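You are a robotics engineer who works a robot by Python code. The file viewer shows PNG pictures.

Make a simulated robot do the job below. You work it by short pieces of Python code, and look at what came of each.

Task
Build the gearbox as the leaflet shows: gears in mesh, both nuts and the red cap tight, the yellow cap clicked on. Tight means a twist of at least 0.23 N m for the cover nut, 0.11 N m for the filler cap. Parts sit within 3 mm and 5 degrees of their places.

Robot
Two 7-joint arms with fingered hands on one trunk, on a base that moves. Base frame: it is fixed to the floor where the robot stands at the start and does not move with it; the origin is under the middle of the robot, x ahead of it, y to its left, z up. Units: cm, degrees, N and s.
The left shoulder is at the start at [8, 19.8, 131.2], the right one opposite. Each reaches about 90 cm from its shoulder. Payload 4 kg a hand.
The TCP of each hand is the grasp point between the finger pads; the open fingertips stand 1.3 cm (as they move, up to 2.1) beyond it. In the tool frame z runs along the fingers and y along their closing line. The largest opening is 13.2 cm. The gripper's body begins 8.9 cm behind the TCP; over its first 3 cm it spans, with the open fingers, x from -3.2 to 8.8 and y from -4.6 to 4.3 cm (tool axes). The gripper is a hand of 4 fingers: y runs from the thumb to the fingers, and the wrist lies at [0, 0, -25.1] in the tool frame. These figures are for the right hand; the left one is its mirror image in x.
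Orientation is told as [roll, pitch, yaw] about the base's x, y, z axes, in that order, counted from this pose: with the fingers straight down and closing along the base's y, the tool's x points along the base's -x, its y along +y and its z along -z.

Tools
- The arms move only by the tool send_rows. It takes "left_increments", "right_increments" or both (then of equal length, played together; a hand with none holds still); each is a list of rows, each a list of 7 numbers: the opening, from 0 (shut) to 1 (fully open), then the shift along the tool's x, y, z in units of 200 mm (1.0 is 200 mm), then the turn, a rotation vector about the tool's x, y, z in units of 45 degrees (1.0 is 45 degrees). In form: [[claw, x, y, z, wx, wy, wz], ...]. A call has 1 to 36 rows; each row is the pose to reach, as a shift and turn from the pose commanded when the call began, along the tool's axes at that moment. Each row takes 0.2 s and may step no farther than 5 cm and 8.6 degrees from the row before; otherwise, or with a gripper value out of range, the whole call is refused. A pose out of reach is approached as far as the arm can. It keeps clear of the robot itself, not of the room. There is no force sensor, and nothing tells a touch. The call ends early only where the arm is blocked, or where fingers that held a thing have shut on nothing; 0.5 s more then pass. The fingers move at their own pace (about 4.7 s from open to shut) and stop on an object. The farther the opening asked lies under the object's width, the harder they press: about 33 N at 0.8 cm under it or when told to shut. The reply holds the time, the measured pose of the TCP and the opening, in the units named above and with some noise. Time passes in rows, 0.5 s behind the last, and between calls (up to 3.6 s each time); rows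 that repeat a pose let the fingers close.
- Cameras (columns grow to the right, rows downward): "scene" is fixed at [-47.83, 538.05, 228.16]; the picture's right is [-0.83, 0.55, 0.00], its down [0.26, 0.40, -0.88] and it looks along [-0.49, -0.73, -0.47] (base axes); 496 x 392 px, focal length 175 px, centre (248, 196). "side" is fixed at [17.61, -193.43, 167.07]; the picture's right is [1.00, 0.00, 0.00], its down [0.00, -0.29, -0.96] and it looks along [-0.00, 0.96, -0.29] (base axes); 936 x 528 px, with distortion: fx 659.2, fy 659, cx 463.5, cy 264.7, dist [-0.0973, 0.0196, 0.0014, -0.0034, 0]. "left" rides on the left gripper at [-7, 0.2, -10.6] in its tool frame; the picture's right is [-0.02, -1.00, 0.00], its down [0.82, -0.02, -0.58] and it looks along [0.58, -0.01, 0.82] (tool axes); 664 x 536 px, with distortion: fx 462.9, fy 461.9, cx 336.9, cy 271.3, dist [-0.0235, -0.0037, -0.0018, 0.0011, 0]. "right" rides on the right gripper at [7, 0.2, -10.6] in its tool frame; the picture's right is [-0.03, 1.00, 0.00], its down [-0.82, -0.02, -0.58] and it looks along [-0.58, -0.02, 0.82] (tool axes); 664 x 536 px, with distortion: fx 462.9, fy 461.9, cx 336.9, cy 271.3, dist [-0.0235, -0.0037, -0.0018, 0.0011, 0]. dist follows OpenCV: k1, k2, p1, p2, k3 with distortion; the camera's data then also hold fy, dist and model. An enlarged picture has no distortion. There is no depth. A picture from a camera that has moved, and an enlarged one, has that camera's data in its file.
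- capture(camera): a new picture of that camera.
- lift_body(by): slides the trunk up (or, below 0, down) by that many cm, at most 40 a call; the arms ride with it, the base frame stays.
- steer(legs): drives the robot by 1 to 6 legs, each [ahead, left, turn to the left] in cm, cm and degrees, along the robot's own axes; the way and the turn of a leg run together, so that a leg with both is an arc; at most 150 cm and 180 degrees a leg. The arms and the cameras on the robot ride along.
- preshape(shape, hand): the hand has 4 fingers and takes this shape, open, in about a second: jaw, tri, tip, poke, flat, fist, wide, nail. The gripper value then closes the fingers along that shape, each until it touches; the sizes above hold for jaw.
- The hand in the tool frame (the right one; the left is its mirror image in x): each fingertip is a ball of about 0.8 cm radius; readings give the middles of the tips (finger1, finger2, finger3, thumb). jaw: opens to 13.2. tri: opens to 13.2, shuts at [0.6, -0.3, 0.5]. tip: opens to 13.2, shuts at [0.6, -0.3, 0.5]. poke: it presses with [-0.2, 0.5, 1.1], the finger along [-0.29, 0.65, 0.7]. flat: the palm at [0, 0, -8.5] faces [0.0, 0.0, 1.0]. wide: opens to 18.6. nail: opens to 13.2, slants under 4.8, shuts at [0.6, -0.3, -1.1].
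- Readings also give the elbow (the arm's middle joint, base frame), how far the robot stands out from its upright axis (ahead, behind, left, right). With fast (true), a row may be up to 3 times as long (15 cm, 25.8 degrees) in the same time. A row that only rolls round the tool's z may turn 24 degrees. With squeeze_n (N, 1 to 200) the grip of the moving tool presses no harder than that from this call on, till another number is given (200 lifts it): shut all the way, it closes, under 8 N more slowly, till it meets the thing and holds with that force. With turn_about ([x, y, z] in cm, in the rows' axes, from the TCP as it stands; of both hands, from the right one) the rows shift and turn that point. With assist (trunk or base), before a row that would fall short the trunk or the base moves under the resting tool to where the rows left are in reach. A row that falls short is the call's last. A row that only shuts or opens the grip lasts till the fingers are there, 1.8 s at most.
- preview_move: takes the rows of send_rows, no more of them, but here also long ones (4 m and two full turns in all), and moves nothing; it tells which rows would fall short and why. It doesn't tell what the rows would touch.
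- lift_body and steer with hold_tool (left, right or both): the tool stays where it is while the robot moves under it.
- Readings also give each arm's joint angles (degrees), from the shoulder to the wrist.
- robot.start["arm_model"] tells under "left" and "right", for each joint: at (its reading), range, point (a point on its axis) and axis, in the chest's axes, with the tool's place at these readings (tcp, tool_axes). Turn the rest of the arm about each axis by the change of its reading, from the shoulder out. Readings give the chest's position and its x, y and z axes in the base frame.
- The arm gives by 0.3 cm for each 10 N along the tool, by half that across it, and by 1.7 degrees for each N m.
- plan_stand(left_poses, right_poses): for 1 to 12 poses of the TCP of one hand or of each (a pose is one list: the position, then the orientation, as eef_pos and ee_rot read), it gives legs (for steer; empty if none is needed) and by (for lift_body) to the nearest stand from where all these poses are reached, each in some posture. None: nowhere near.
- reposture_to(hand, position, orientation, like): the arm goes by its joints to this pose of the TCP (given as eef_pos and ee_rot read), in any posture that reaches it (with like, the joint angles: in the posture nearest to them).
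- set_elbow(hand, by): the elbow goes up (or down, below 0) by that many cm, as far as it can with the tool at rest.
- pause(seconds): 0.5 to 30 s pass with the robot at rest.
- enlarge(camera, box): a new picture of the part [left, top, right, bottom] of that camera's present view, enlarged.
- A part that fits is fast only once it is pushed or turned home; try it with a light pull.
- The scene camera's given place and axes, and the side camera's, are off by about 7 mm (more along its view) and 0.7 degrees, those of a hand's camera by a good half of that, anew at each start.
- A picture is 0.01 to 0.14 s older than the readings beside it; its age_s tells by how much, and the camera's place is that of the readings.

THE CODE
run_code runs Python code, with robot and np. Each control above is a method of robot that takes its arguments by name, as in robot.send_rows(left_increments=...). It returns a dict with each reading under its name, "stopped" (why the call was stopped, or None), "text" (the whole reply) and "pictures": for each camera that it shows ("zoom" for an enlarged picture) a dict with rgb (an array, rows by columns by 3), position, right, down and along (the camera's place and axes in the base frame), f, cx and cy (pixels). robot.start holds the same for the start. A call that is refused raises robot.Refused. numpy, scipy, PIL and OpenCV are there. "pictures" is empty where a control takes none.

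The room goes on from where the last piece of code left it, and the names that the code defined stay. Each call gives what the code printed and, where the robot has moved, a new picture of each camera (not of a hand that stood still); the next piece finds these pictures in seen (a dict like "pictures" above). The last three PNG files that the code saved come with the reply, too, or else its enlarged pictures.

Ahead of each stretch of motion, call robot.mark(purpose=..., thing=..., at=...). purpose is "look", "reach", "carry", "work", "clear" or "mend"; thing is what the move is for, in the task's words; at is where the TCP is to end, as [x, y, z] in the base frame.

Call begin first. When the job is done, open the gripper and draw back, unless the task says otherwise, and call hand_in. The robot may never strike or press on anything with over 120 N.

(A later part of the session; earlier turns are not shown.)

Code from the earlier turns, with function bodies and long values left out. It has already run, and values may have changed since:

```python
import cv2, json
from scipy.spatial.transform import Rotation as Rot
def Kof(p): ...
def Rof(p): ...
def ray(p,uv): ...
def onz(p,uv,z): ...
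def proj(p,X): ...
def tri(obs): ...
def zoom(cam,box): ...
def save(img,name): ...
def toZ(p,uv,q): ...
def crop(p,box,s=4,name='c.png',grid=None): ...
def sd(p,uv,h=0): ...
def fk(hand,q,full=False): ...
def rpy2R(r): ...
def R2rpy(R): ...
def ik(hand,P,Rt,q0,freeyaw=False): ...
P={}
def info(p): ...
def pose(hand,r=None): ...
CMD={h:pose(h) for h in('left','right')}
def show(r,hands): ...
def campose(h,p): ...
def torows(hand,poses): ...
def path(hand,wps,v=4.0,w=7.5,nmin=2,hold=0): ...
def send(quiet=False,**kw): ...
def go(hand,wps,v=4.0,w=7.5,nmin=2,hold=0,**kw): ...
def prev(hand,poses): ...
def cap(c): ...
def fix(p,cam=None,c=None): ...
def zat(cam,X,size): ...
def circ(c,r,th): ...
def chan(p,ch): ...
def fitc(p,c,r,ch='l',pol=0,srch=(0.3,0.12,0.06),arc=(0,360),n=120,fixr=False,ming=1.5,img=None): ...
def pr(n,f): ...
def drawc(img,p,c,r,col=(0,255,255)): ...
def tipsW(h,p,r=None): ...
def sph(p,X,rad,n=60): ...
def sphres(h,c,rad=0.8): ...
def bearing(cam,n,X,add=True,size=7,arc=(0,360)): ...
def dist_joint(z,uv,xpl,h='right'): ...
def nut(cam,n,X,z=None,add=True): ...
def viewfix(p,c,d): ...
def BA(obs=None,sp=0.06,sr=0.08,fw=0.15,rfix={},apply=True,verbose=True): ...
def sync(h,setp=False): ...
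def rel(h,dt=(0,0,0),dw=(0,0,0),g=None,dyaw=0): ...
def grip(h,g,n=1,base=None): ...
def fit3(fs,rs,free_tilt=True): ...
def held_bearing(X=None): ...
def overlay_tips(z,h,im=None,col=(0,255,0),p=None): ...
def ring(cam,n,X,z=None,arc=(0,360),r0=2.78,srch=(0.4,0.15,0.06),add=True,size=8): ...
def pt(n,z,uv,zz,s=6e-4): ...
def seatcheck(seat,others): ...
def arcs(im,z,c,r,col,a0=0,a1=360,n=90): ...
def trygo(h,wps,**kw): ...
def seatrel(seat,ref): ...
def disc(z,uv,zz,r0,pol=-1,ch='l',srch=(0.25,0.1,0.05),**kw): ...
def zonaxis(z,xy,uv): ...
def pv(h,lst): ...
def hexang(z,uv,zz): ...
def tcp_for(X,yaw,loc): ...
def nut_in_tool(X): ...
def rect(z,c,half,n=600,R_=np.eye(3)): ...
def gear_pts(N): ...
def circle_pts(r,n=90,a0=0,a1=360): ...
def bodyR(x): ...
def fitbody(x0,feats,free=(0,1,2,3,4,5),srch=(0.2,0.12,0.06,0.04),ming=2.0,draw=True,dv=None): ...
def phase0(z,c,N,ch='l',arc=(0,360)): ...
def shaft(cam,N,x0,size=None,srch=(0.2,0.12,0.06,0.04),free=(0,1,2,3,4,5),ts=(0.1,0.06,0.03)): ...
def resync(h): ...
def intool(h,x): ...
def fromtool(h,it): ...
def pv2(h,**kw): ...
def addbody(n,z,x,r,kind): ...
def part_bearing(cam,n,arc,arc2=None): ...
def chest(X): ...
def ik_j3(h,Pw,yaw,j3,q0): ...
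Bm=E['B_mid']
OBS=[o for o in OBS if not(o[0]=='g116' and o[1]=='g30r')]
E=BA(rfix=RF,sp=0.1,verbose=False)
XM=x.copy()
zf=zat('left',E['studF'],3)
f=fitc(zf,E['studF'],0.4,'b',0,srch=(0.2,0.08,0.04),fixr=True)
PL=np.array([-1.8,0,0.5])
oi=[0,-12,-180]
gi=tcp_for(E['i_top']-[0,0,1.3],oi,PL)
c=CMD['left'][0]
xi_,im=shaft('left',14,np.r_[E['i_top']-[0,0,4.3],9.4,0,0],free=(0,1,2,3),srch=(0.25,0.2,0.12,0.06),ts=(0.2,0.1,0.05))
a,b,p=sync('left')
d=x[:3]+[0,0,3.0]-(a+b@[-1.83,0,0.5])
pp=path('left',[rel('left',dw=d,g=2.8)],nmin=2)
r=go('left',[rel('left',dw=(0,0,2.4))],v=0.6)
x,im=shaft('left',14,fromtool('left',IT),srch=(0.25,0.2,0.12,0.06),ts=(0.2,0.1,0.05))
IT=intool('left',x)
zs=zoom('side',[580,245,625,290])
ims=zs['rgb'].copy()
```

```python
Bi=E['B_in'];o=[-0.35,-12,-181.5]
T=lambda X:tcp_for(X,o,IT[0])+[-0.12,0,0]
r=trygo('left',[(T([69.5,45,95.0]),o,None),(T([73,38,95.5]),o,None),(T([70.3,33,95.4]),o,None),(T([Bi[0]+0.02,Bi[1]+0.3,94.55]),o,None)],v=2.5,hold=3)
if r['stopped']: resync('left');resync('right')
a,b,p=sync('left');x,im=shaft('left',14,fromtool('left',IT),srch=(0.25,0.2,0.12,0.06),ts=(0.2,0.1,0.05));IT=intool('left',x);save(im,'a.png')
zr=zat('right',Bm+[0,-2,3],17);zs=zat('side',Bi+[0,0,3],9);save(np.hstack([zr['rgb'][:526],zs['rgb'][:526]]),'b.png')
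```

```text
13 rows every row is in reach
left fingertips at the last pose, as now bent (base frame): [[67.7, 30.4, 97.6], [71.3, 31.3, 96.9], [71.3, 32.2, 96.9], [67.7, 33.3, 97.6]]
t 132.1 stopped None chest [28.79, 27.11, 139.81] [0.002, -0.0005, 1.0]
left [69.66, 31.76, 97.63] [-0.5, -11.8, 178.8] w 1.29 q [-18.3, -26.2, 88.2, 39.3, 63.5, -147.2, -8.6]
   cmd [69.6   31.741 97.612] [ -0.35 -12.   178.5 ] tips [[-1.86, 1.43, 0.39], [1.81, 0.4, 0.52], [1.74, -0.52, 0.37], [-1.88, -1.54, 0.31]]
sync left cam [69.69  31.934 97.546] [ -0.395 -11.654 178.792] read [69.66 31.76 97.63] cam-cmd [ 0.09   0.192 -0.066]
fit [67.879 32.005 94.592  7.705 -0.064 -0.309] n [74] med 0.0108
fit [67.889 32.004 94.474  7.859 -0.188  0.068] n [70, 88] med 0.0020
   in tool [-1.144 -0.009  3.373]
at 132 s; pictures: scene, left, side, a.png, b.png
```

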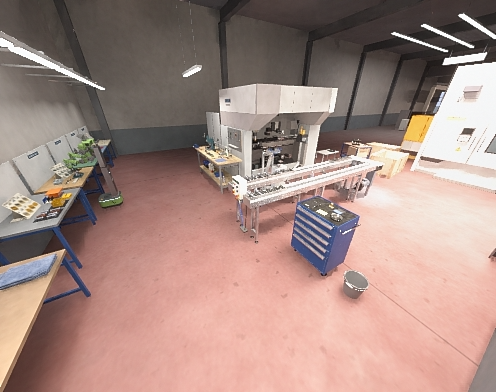

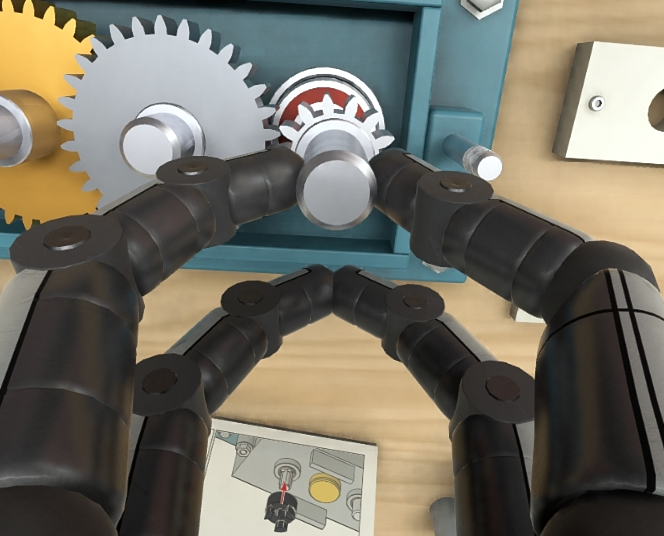

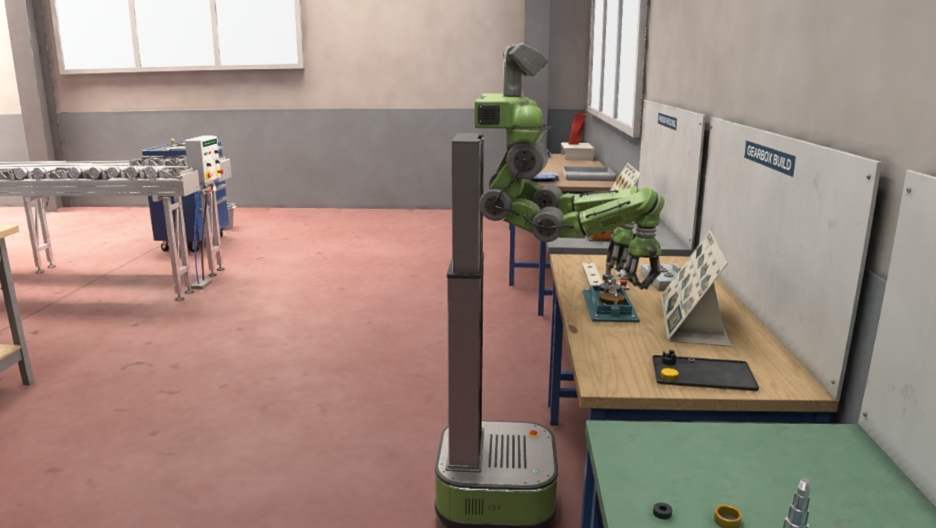

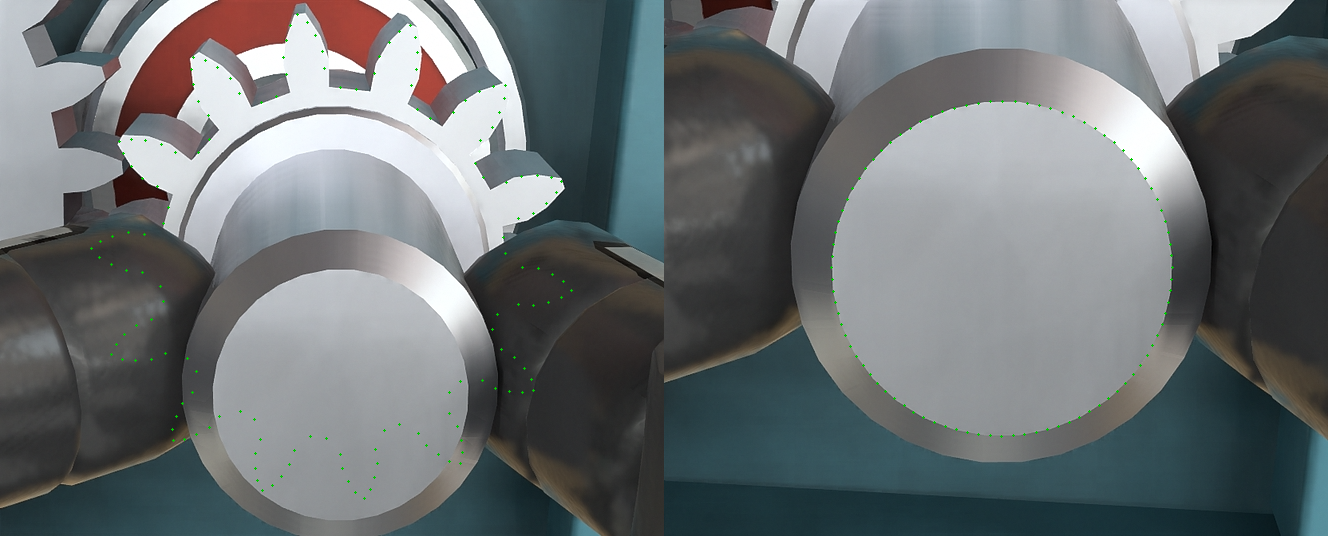

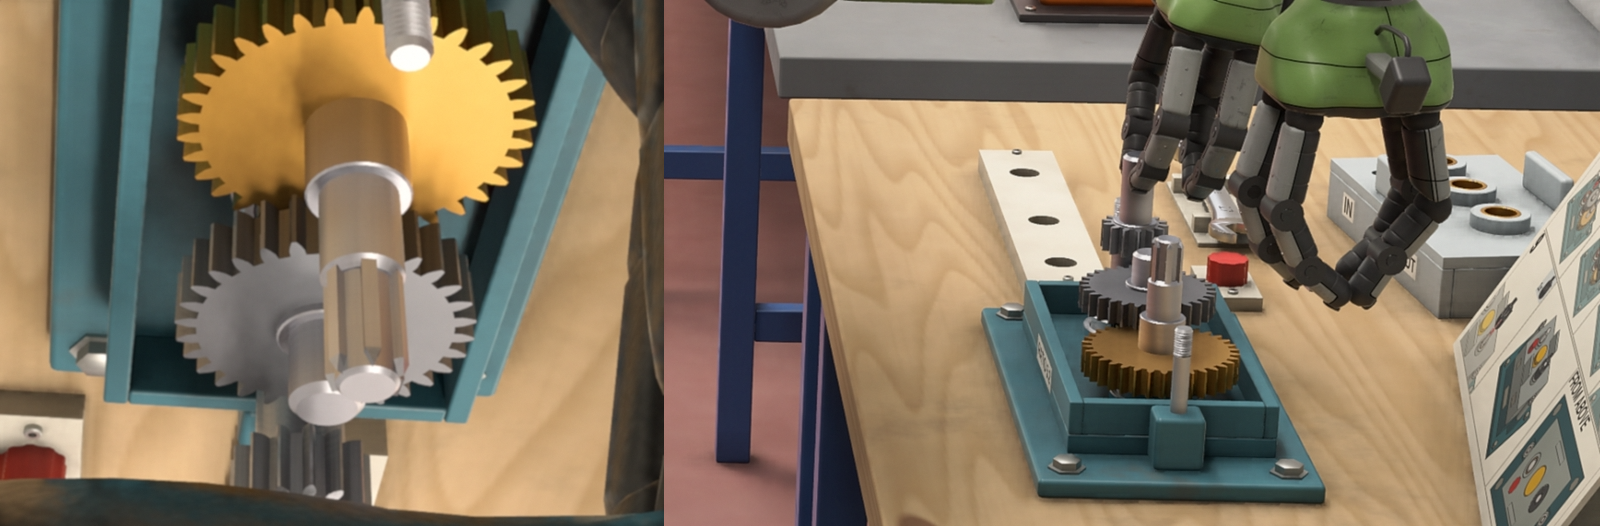

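```python
xm_,im=shaft('left',30,XM,srch=(0.25,0.2,0.12,0.06));addbody('G_mid',p,xm_,4.0,'g30')
im1=part_bearing('left','B_in',(130,235));Bv=OBS[-1][2]['c']
zf=zat('left',E['studF'],3);f=fitc(zf,E['studF'],0.4,'b',0,srch=(0.2,0.08,0.04),fixr=True);pr('studF',f)
if f['rms']<0.005 and f['n']>80: pt('studF',zf,proj(fix(zf),f['c']),94.46)
tip=x[:3]+bodyR(x)@[0,0,-5.0];print('tip',tip,'direct offset',Bv-tip,'via grey',xm_[:3]+E['B_in']-E['B_mid']-tip,'via stud',f['c']+E['B_in']-E['studF']-tip)
th=np.degrees(np.arctan2(*(Bv-xm_[:3])[1::-1]));off=(xm_[3]+6-th+6)%12-6;want=(th+180-off*30/14)%(360/14);print(th,off,want,x[3])
save(np.hstack([im,im1]),'a.png')
```

```text
fit [67.531 26.09  92.421 -3.14   0.093 -0.09 ] n [206] med 0.0114
fit [67.534 26.081 92.382 -3.223 -0.072  0.103] n [200, 76] med 0.0062
   in tool [-0.946  5.935  5.427]
B_inleft [67.886 31.58  88.884] r 2.000 rms 0.0026 n 53
studF [68.152 37.046 94.479] r 0.400 rms 0.0030 n 120
tip [67.883 31.988 89.474] direct offset [ 0.002 -0.408 -0.59 ] via grey [ 0.014 -0.391  2.908] via stud [-0.022 -0.417 -0.59 ]
86.34330756509793 0.43349040318724974 8.271542415410934 7.858699485094186
at 132 s; pictures: a.png
```

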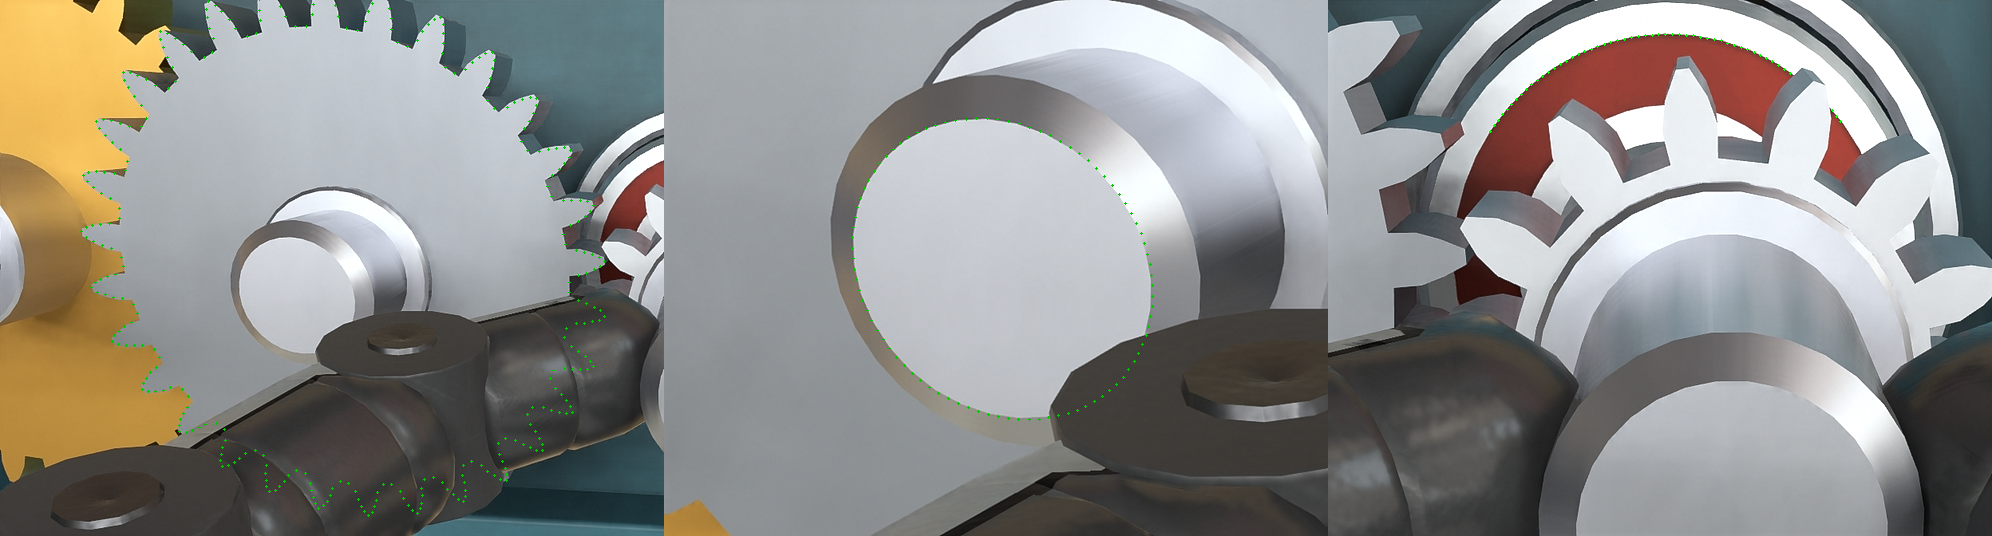

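```python
z0=x[2];t0=IT[0].copy();KW=dict(srch=(0.25,0.2,0.12,0.06),ts=(0.2,0.1,0.05))
r=go('left',[rel('left',dw=(0,-0.39,-0.2)),rel('left',dw=(0,-0.39,-1.1))],v=0.4)
x,im=shaft('left',14,fromtool('left',IT),**KW);it=intool('left',x)
if not r['stopped'] and z0-x[2]>0.8 and abs(it[0][2]-t0[2])<0.1 and np.abs(x[4:]).max()<1.5:
    r=go('left',[rel('left',dw=(0,0,-1.0))],v=0.45,hold=1)
    x,im=shaft('left',14,fromtool('left',IT),**KW)
    if not r['stopped'] and z0-x[2]>1.7:
        robot.mark(purpose='clear',thing='input shaft',at=[69.6,31.4,95.7])
        r=go('left',[rel('left',dw=(0,0,0.1),g=3.2)],nmin=4,hold=2)
        x,im=shaft('left',14,x,**KW)
xm_,im2=shaft('left',30,xm_,srch=(0.25,0.2,0.12,0.06))
save(np.vstack([im,im2]),'a.png')
```

```text
t 133.4 stopped None chest [28.79, 27.12, 139.81] [0.0019, -0.0005, 1.0]
left [69.71, 31.34, 96.43] [-0.5, -11.7, 178.3] w 1.29 q [-19.0, -25.1, 85.2, 40.2, 61.7, -144.9, -10.3]
   cmd [69.6   31.351 96.512] [ -0.35 -12.   178.5 ] tips [[-1.86, 1.43, 0.39], [1.81, 0.4, 0.52], [1.74, -0.52, 0.37], [-1.88, -1.54, 0.31]]
fit [67.909 31.541 93.346  7.044 -0.172  0.116] n [74] med 0.0132
fit [67.921 31.542 93.278  7.292 -0.234 -0.234] n [75, 88] med 0.0020
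   in tool [-1.121 -0.006  3.372]
t 134.2 stopped None chest [28.72, 27.13, 139.78] [0.0013, -0.0005, 1.0]
left [69.69, 31.32, 95.62] [-0.5, -11.7, 178.3] w 1.3 q [-19.0, -24.3, 83.2, 40.7, 60.6, -143.5, -11.5]
   cmd [69.6   31.351 95.512] [ -0.35 -12.   178.5 ] tips [[-1.86, 1.43, 0.39], [1.81, 0.4, 0.52], [1.74, -0.52, 0.37], [-1.88, -1.54, 0.31]]
fit [67.859 31.558 92.784  7.1   -0.159  0.278] n [73] med 0.0126
fit [67.871 31.556 92.661  7.38   0.073  0.168] n [74, 88] med 0.0022
   in tool [-1.148 -0.019  3.336]
t 136.2 stopped None chest [28.77, 27.12, 139.77] [0.0016, -0.0006, 1.0]
left [69.66, 31.09, 95.62] [-0.5, -11.8, 178.3] w 3.22 q [-19.2, -24.4, 83.4, 40.6, 60.6, -143.5, -11.3]
   cmd [69.6   31.351 95.612] [ -0.35 -12.   178.5 ] tips [[-1.81, 2.43, 0.51], [1.78, 2.41, 0.45], [1.81, -2.41, 0.51], [-1.89, -2.42, 0.53]]
fit [67.833 31.527 92.682  7.019  0.073  0.168] n [111] med 0.0124
fit [67.85  31.527 92.579  7.355  0.145  0.096] n [107, 87] med 0.0034
   in tool [-1.105 -0.122  3.317]
fit [67.518 26.071 92.498 -2.956  0.116  0.279] n [272] med 0.0123
fit [67.523 26.068 92.479 -3.027 -0.02   0.321] n [266, 50] med 0.0098
   in tool [-1.249  5.346  3.399]
at 136 s; pictures: scene, left, side, a.png
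```

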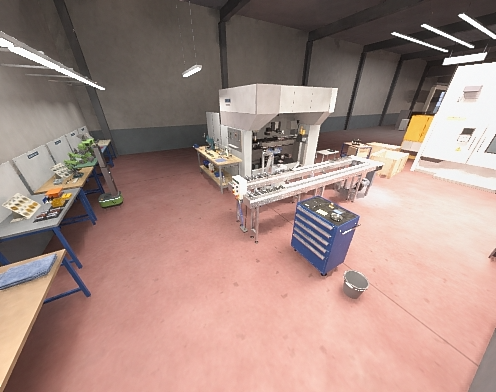

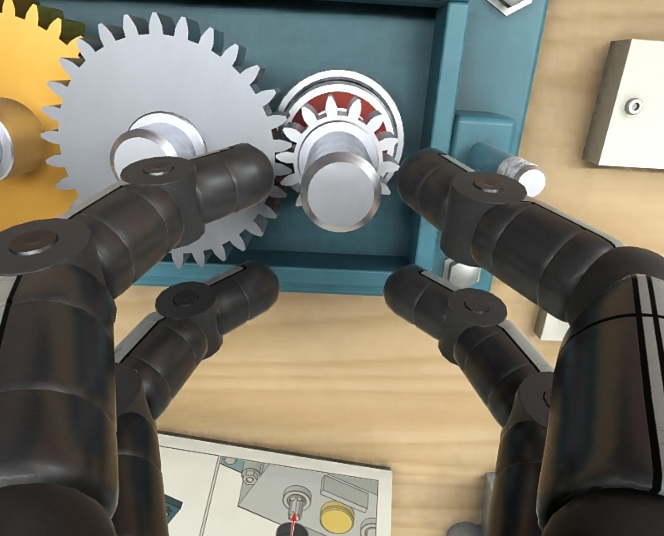

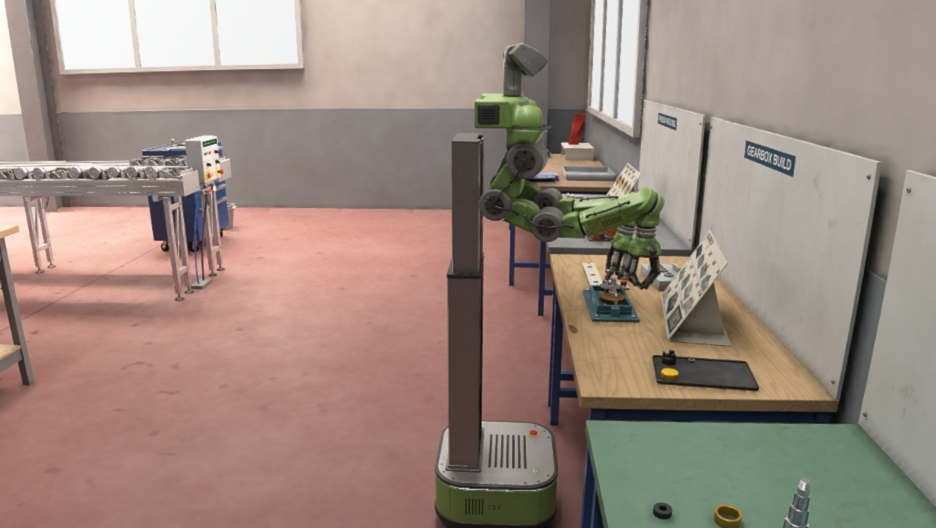

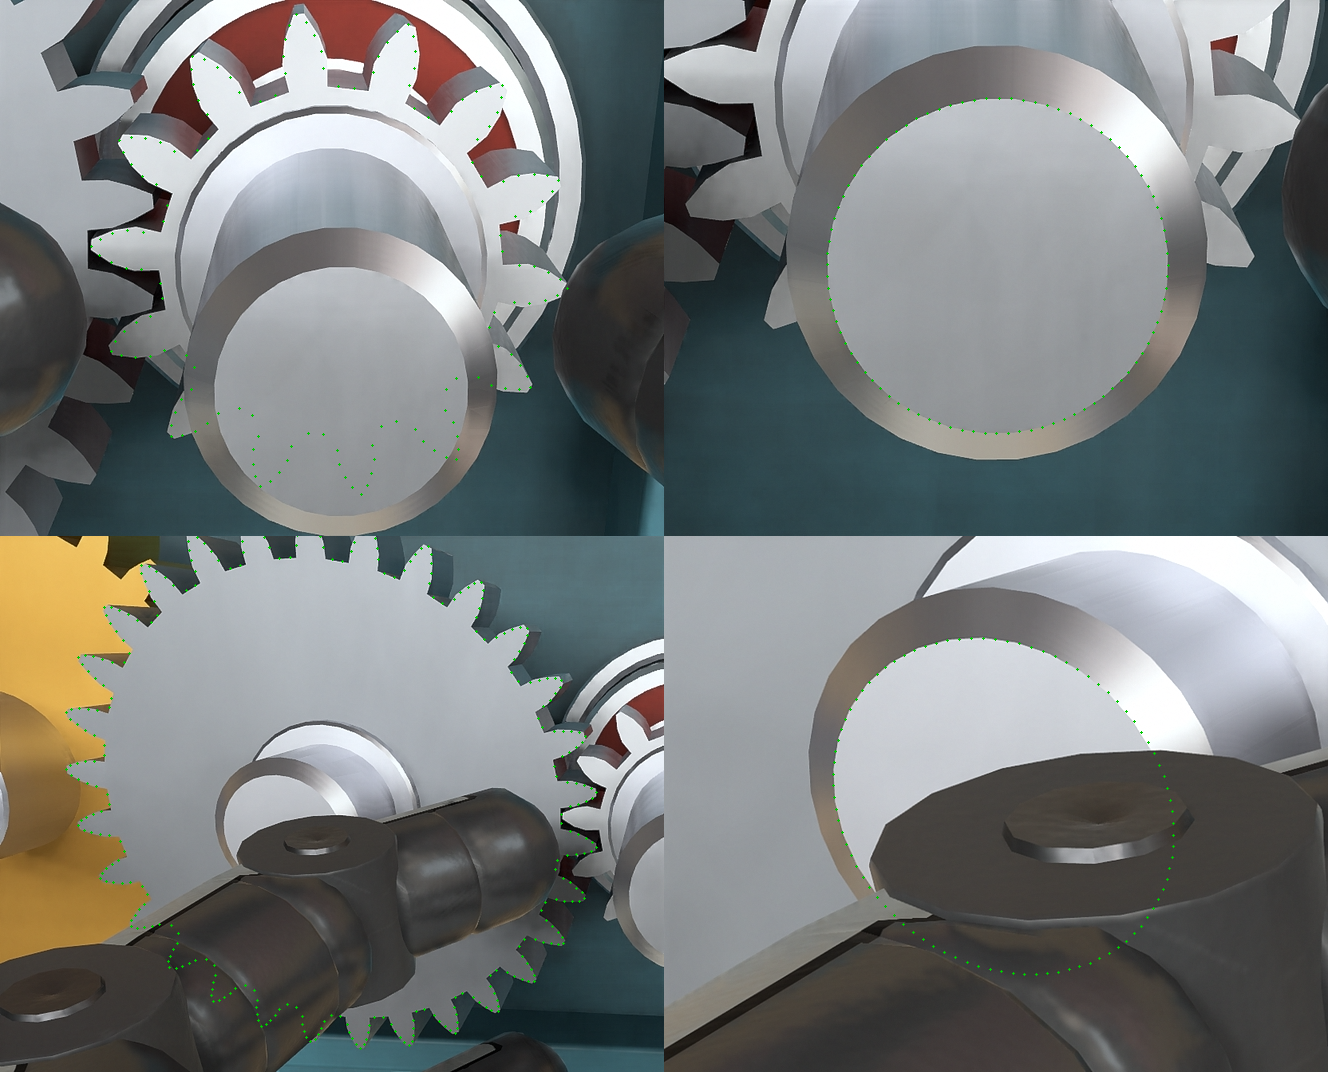

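```python
XI=x.copy();XM=xm_.copy();a,b,p=sync('left');addbody('G_mid',p,xm_,4.0,'g30');addbody('T_in',p,x+[0,0,4.3,0,0,0],0.78,'ti')
robot.mark(purpose='reach',thing='cover',at=[94.8,52.2,91])
c=CMD['left'][0]
r=trygo('left',[(c+[0.3,0.2,3.3],[-0.3,-11.5,-181],3.5),([79,42,100],[0,-5,-140],8.5),([93.5,51.7,98],[0,0,-89],13.2),([94.7,52.1,95.5],[0,-0.1,-85.8],13.2)],hold=2)
if r['stopped']: resync('left');resync('right')
a,b,p=sync('left');P['Lcov']=p
zr=zat('right',Bm+[0,-2,3],17);zs=zat('side',Bm+[0,0,3],9);save(np.hstack([zr['rgb'][:526],zs['rgb'][:526]]),'b.png')
```

```text
sync left cam [69.61  31.324 95.596] [ -0.534 -11.906 178.343] read [69.66 31.09 95.62] cam-cmd [ 0.01  -0.027 -0.016]
20 rows every row is in reach
left fingertips at the last pose, as now bent (base frame): [[97.3, 50.4, 95.1], [97.0, 54.0, 95.1], [92.2, 53.6, 95.1], [92.5, 50.0, 95.1]]
t 140.4 stopped None chest [28.9, 27.22, 139.63] [0.0023, -0.0001, 1.0]
left [94.77, 51.89, 95.49] [0.1, 0.1, -86.0] w 13.14 q [9.2, 33.8, 41.8, 13.2, 34.1, -107.5, 32.8]
   cmd [94.7 52.1 95.5] [  0.   -0.1 -85.8] tips [[-1.75, 7.41, 0.47], [1.84, 7.43, 0.49], [1.85, -7.37, 0.49], [-1.78, -7.39, 0.56]]
sync left cam [94.717 52.088 95.446] [  0.241   0.139 -86.018] read [94.77 51.89 95.49] cam-cmd [ 0.017 -0.012 -0.054]
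at 140 s; pictures: scene, left, side, b.png
```

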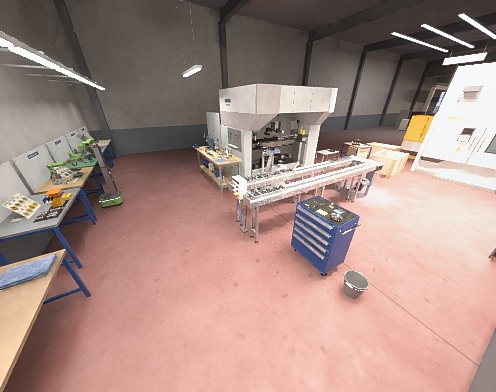

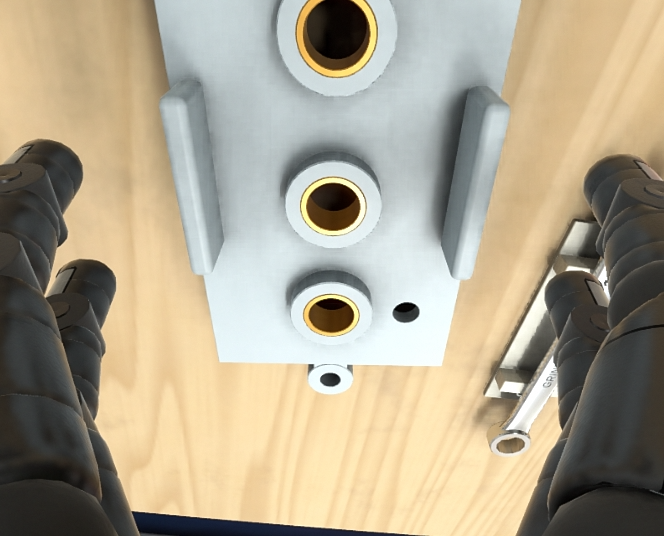

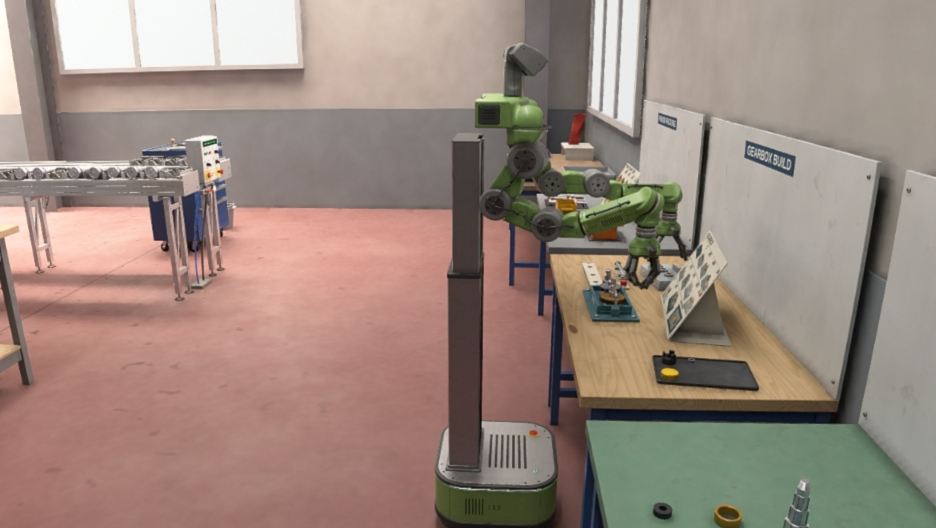

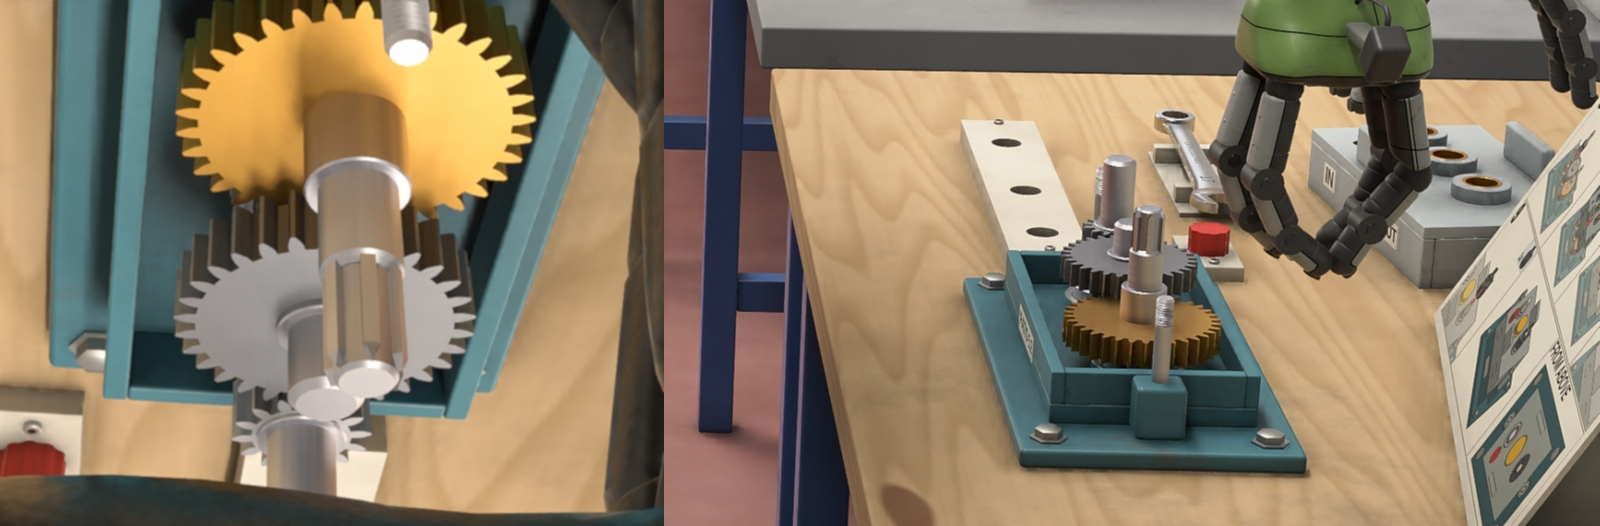

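```python
ims=[];CV={}
for n,uv,zz,r0,ch,pol,arc in(('out',(336,34),90.25,1.3,'yel',-1,(-30,210)),('mid',(333,206),90.25,1.3,'yel',-1,(0,360)),('in',(331,315),90.25,1.3,'yel',-1,(0,360)),('ear',(330,380),89.25,0.58,'l',1,(0,360)),('fill',(405,312),89.25,0.66,'l',1,(0,360))):
    X=onz(fix(p),uv,zz);z=zat('left',X,5);im=z['rgb'].copy();f=fitc(z,X,r0,ch,pol,srch=(0.15,0.08,0.04),arc=arc,img=im);pr(n,f);CV[n]=f;ims.append(im)
    if n=='mid': pr('boss',fitc(z,f['c'],1.9,'l',0,srch=(0.12,0.05),img=im,arc=(180,360)))
print([np.linalg.norm(CV[a_]['c'][:2]-CV[b_]['c'][:2]) for a_,b_ in(('out','mid'),('mid','in'),('in','ear'))]);d=CV['in']['c']-CV['out']['c'];cy=np.degrees(np.arctan2(-d[0],d[1]));print(cy)
Rz=Rot.from_euler('z',cy,degrees=True).as_matrix()
for n in CV: print(n,Rz.T@(CV[n]['c']-CV['mid']['c']))
z=zoom('left',[140,50,540,373]);z.update(cam='left',t=p['t'])
ims.append(cv2.resize(rect(z,np.r_[CV['mid']['c'][:2],91.7],6.64,664,Rz),(664,664))[64:600])
save(np.vstack([np.hstack(ims[:3]),np.hstack(ims[3:])]),'a.png')
```

```text
out [95.066 47.58  90.25 ] r 1.282 rms 0.0012 n 120
mid [94.628 53.595 90.25 ] r 1.279 rms 0.0018 n 120
boss [94.616 53.511 90.25 ] r 1.827 rms 0.0107 n 93
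in [94.223 59.101 90.25 ] r 1.275 rms 0.0044 n 120
ear [93.827 64.557 89.25 ] r 0.553 rms 0.0018 n 120
fill [90.595 59.435 89.25 ] r 0.644 rms 0.0058 n 111
[np.float64(6.030343626262604), np.float64(5.5208427327600775), np.float64(5.470801155306764)]
4.1868805992338975
out [-0.001 -6.03   0.   ]
mid [0. 0. 0.]
in [-0.001  5.521  0.   ]
ear [ 0.002 10.992 -1.   ]
fill [-3.595  6.12  -1.   ]
at 140 s; pictures: a.png
```

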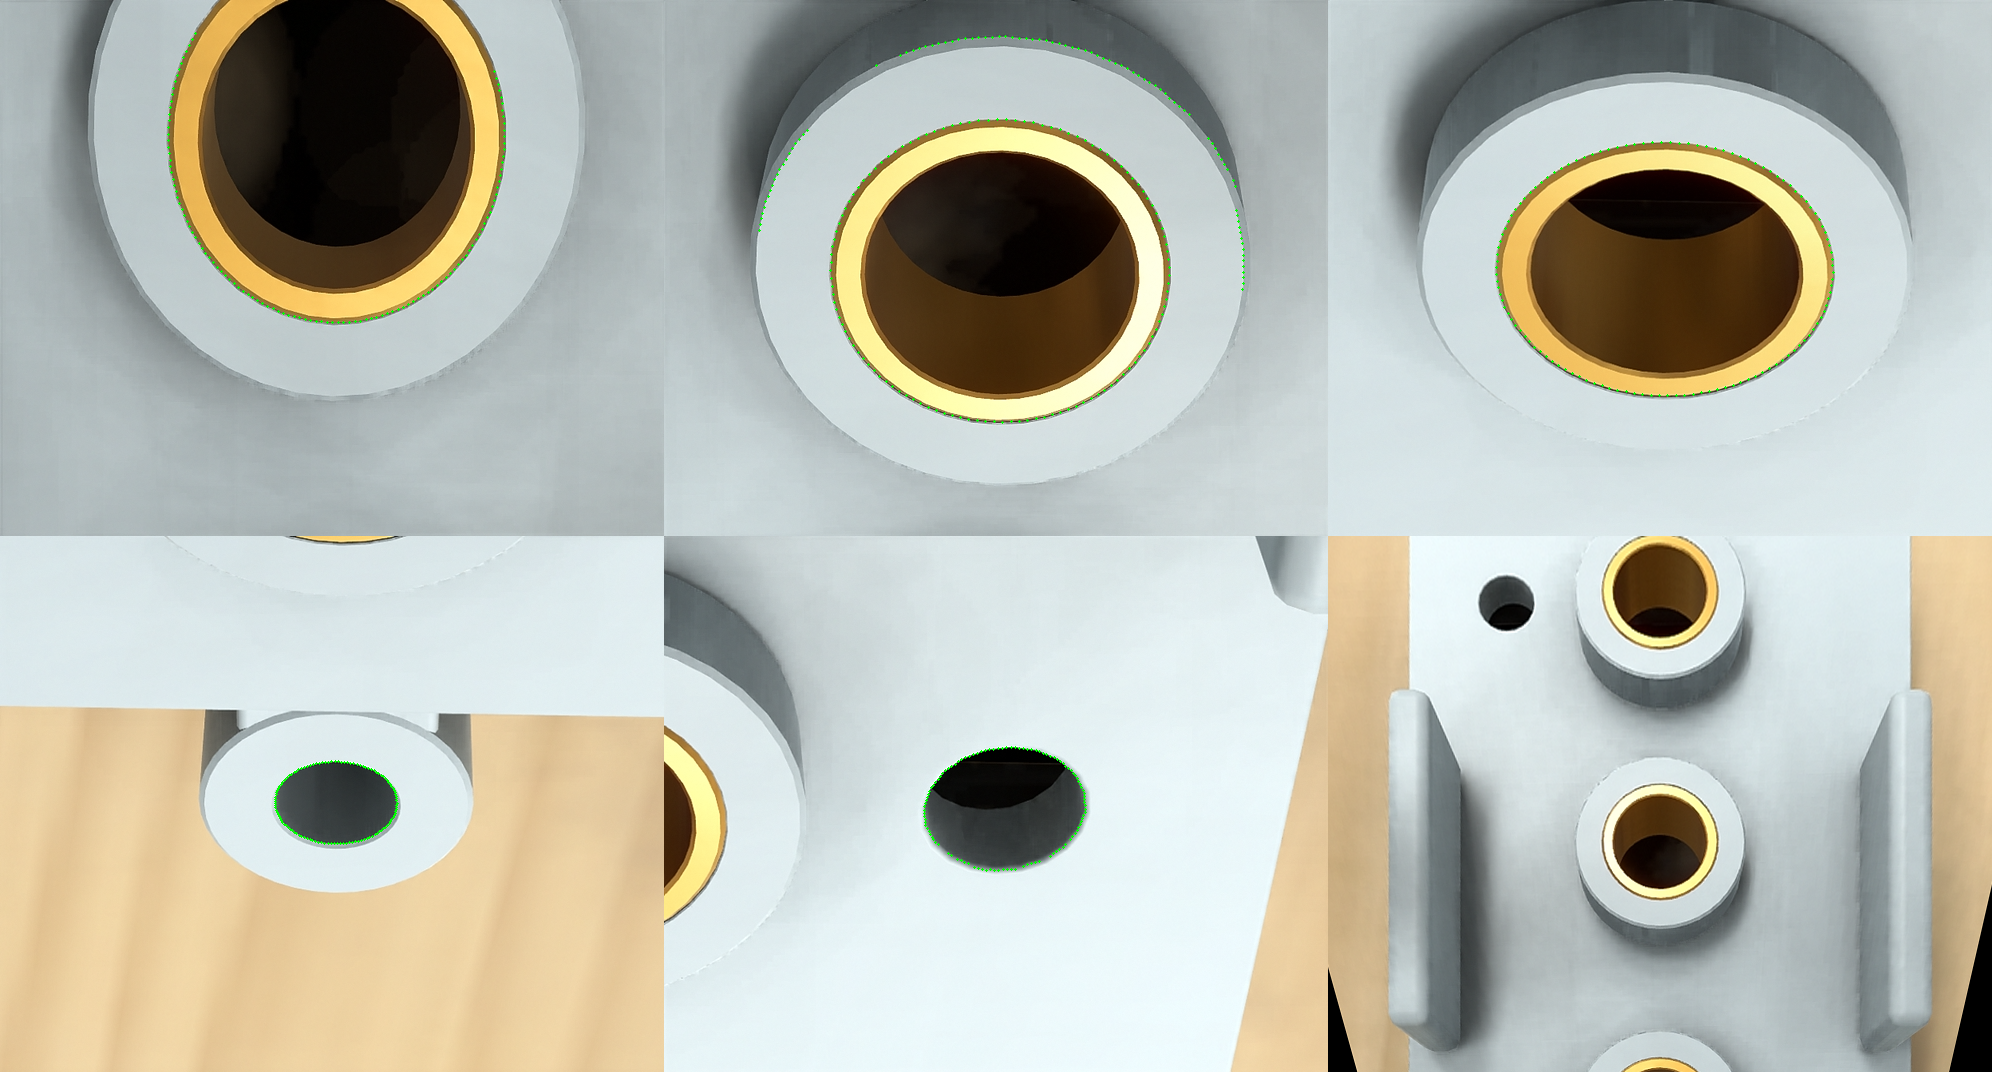

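```python
def cpts(cx,cy,r,a0=0,a1=360,n=60):
    p_,n_=circle_pts(r,n,a0,a1);return p_+[cx,cy],n_
def cover(cam,x0,which=('out','mid','in','ear'),srch=(0.25,0.12,0.06,0.03),free=(0,1,2,3,4,5)):
    x0=np.array(x0,float);M={'out':((0,-6.0,0),1.275,'yel',-1),'mid':((0,0,0),1.275,'yel',-1),'in':((0,5.5,0),1.275,'yel',-1),'ear':((0,10.95,-1),0.55,'l',1),'fill':((-3.58,6.09,-1),0.64,'l',1)}
    F=[]
    for n in which:
        c,r_,ch,pol=M[n];z=zat(cam,x0[:3]+bodyR(x0)@np.array(c),5);F.append((z,cpts(c[0],c[1],r_),c[2],ch,pol))
    x,ims=fitbody(x0,F,free=(0,1,2,3),srch=srch[:2]);x,ims=fitbody(x,F,free=free,srch=srch[1:])
    a,b=campose(cam,F[0][0]);print('   in tool',b.T@(x[:3]-a));return x,np.hstack([cv2.resize(i_,None,fx=0.7,fy=0.7,interpolation=cv2.INTER_AREA) for i_ in ims])
xc,im=cover('left',np.r_[CV['mid']['c'],cy,0,0]);XC0=xc.copy()
g=xc[:3]+bodyR(xc)@[0,-1.07,0.75];tg=CMD['left'][0]+g-a;yw=R2rpy(CMD['left'][1])[2]+(xc[3]-90-R2rpy(b)[2]);print(tg,yw)
r=trygo('left',[(tg+[0,0,2.5],[0,-0.15,yw],13.2),(tg,[0,-0.15,yw],12.4)],v=1.5,hold=1)
a,b,p=sync('left');xc,im=cover('left',xc);print(b.T@(xc[:3]+bodyR(xc)@[0,-1.07,0.75]-a));save(im,'a.png')
```

```text
fit [94.629 53.56  90.316  4.178  0.     0.   ] n [46, 60, 60, 60] med 0.0010
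fit [94.63  53.555 90.325  4.179 -0.03  -0.025] n [46, 60, 60, 60] med 0.0016
   in tool [ 1.458 -0.007  5.124]
[94.69  52.501 91.13 ] -85.60318370649628
5 rows every row is in reach
left fingertips at the last pose, as now bent (base frame): [[102.3, 51.2, 90.7], [102.0, 54.8, 90.7], [87.2, 53.7, 90.7], [87.5, 50.1, 90.6]]
t 142.4 stopped None chest [28.93, 27.23, 139.63] [0.0025, 0.0, 1.0]
left [94.83, 52.37, 91.41] [0.1, 0.2, -85.5] w 12.44 q [9.7, 37.4, 32.1, 13.6, 30.5, -99.7, 29.1]
   cmd [94.69  52.501 91.13 ] [  0.     -0.15  -85.603] tips [[-1.79, 6.96, 0.52], [1.81, 7.04, 0.49], [1.75, -6.99, 0.48], [-1.84, -7.04, 0.5]]
sync left cam [94.717 52.476 91.226] [  0.221   0.217 -85.483] read [94.83 52.37 91.41] cam-cmd [ 0.026 -0.025  0.096]
fit [94.58  53.428 90.398  4.326 -0.03  -0.025] n [44, 60, 60, 60] med 0.0020
fit [94.58  53.435 90.381  4.318  0.038  0.052] n [43, 60, 60, 60] med 0.0025
   in tool [ 0.964 -0.064  0.848]
[-0.103 -0.065  0.095]
at 142 s; pictures: scene, left, side, a.png
```

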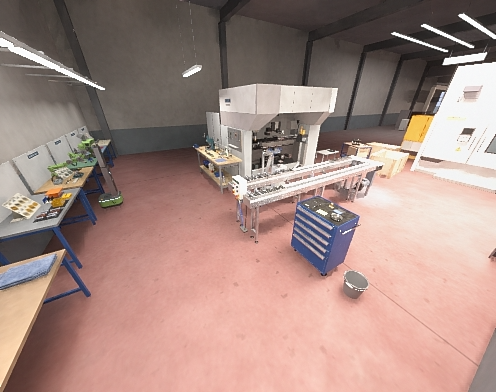

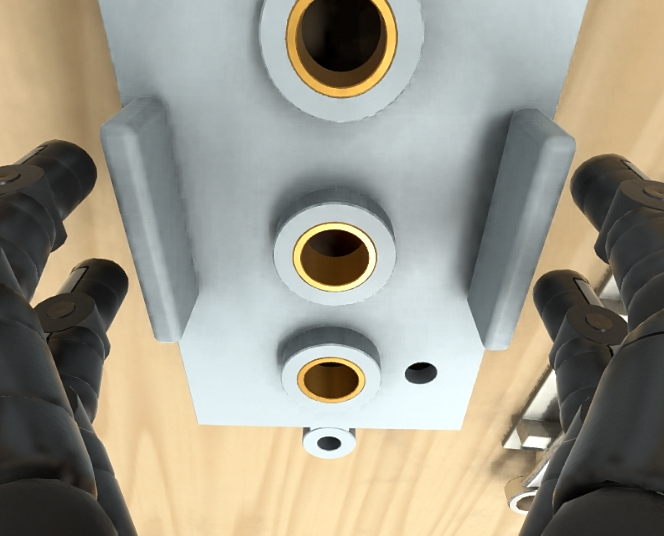

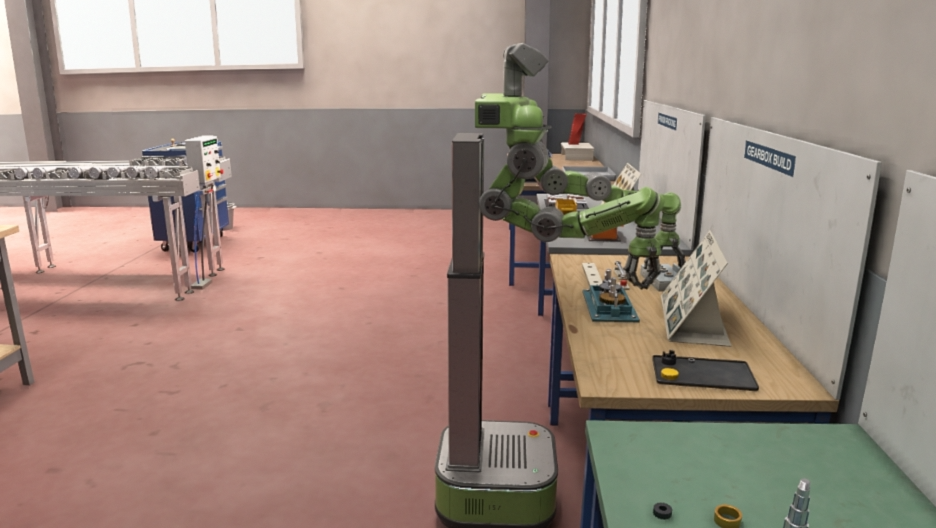

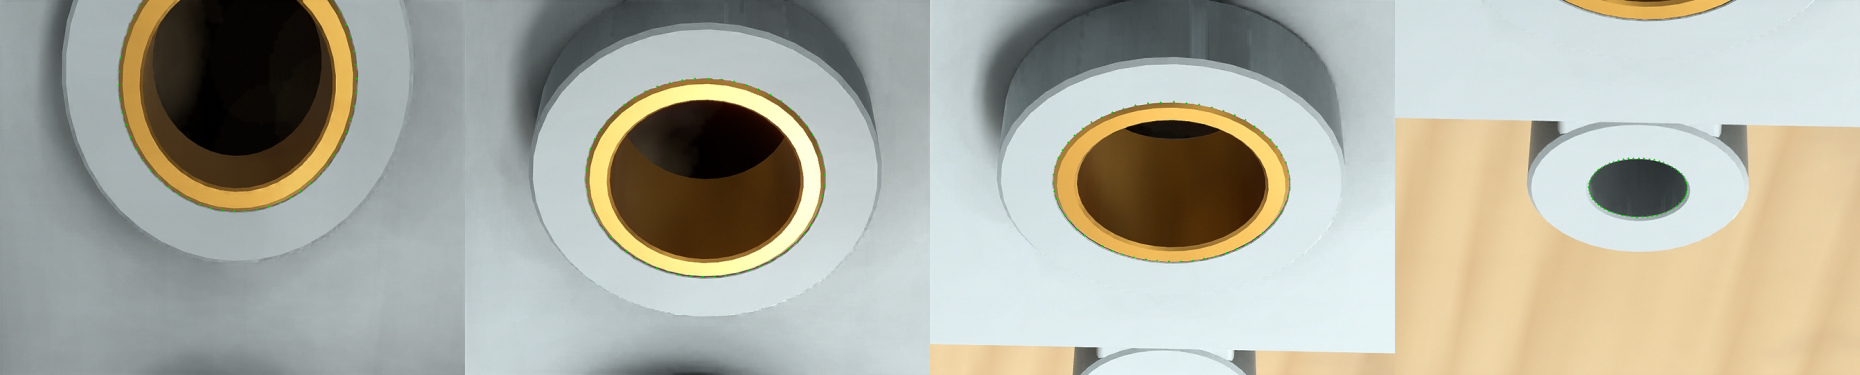

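```python
pp=path('left',[rel('left',(-0.03,-0.05,0.15),g=11.6)],nmin=3)
r=send(left=pp+grip('left',8.5,2,pp[-1]),squeeze_n=40)
xc,im=cover('left',xc);IT=intool('left',xc)
robot.mark(purpose='carry',thing='cover',at=[67.45,24.95,95.3])
r=go('left',[rel('left',dw=(0,0,2.0))],v=0.6)
if r['stopped']: resync('left');resync('right')
xc,im2=cover('left',fromtool('left',IT));IT=intool('left',xc);save(np.vstack([im,im2]),'a.png')
```

```text
t 144.1 stopped None chest [28.91, 27.2, 139.63] [0.0024, -0.0002, 1.0]
left [94.68, 52.32, 91.18] [0.0, 0.1, -85.5] w 11.07 q [9.7, 37.1, 32.1, 13.7, 30.5, -99.5, 29.0]
   cmd [94.643 52.467 90.98 ] [  0.     -0.15  -85.603] tips [[-1.83, 6.04, 0.72], [1.84, 5.95, 0.73], [1.84, -5.89, 0.75], [-1.76, -5.95, 0.72]]
fit [94.6   53.442 90.263  4.284  0.038  0.052] n [45, 60, 60, 60] med 0.0047
fit [94.601 53.429 90.29   4.281 -0.075  0.069] n [44, 60, 60, 60] med 0.0020
   in tool [1.028 0.055 0.732]
t 146.1 stopped None chest [29.08, 27.36, 139.8] [0.0041, 0.0005, 1.0]
left [94.73, 52.31, 93.16] [0.0, 0.1, -85.5] w 11.08 q [9.6, 34.6, 38.0, 13.3, 32.3, -103.5, 30.9]
   cmd [94.643 52.467 92.98 ] [  0.     -0.15  -85.603] tips [[-1.83, 6.04, 0.72], [1.84, 5.95, 0.73], [1.84, -5.89, 0.75], [-1.76, -5.95, 0.72]]
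fit [94.777 53.538 92.296  4.265  0.019  0.082] n [44, 60, 60, 60] med 0.0025
fit [94.776 53.549 92.274  4.264  0.102  0.13 ] n [44, 60, 60, 60] med 0.0020
   in tool [1.03  0.052 0.771]
at 146 s; pictures: scene, left, side, a.png
```

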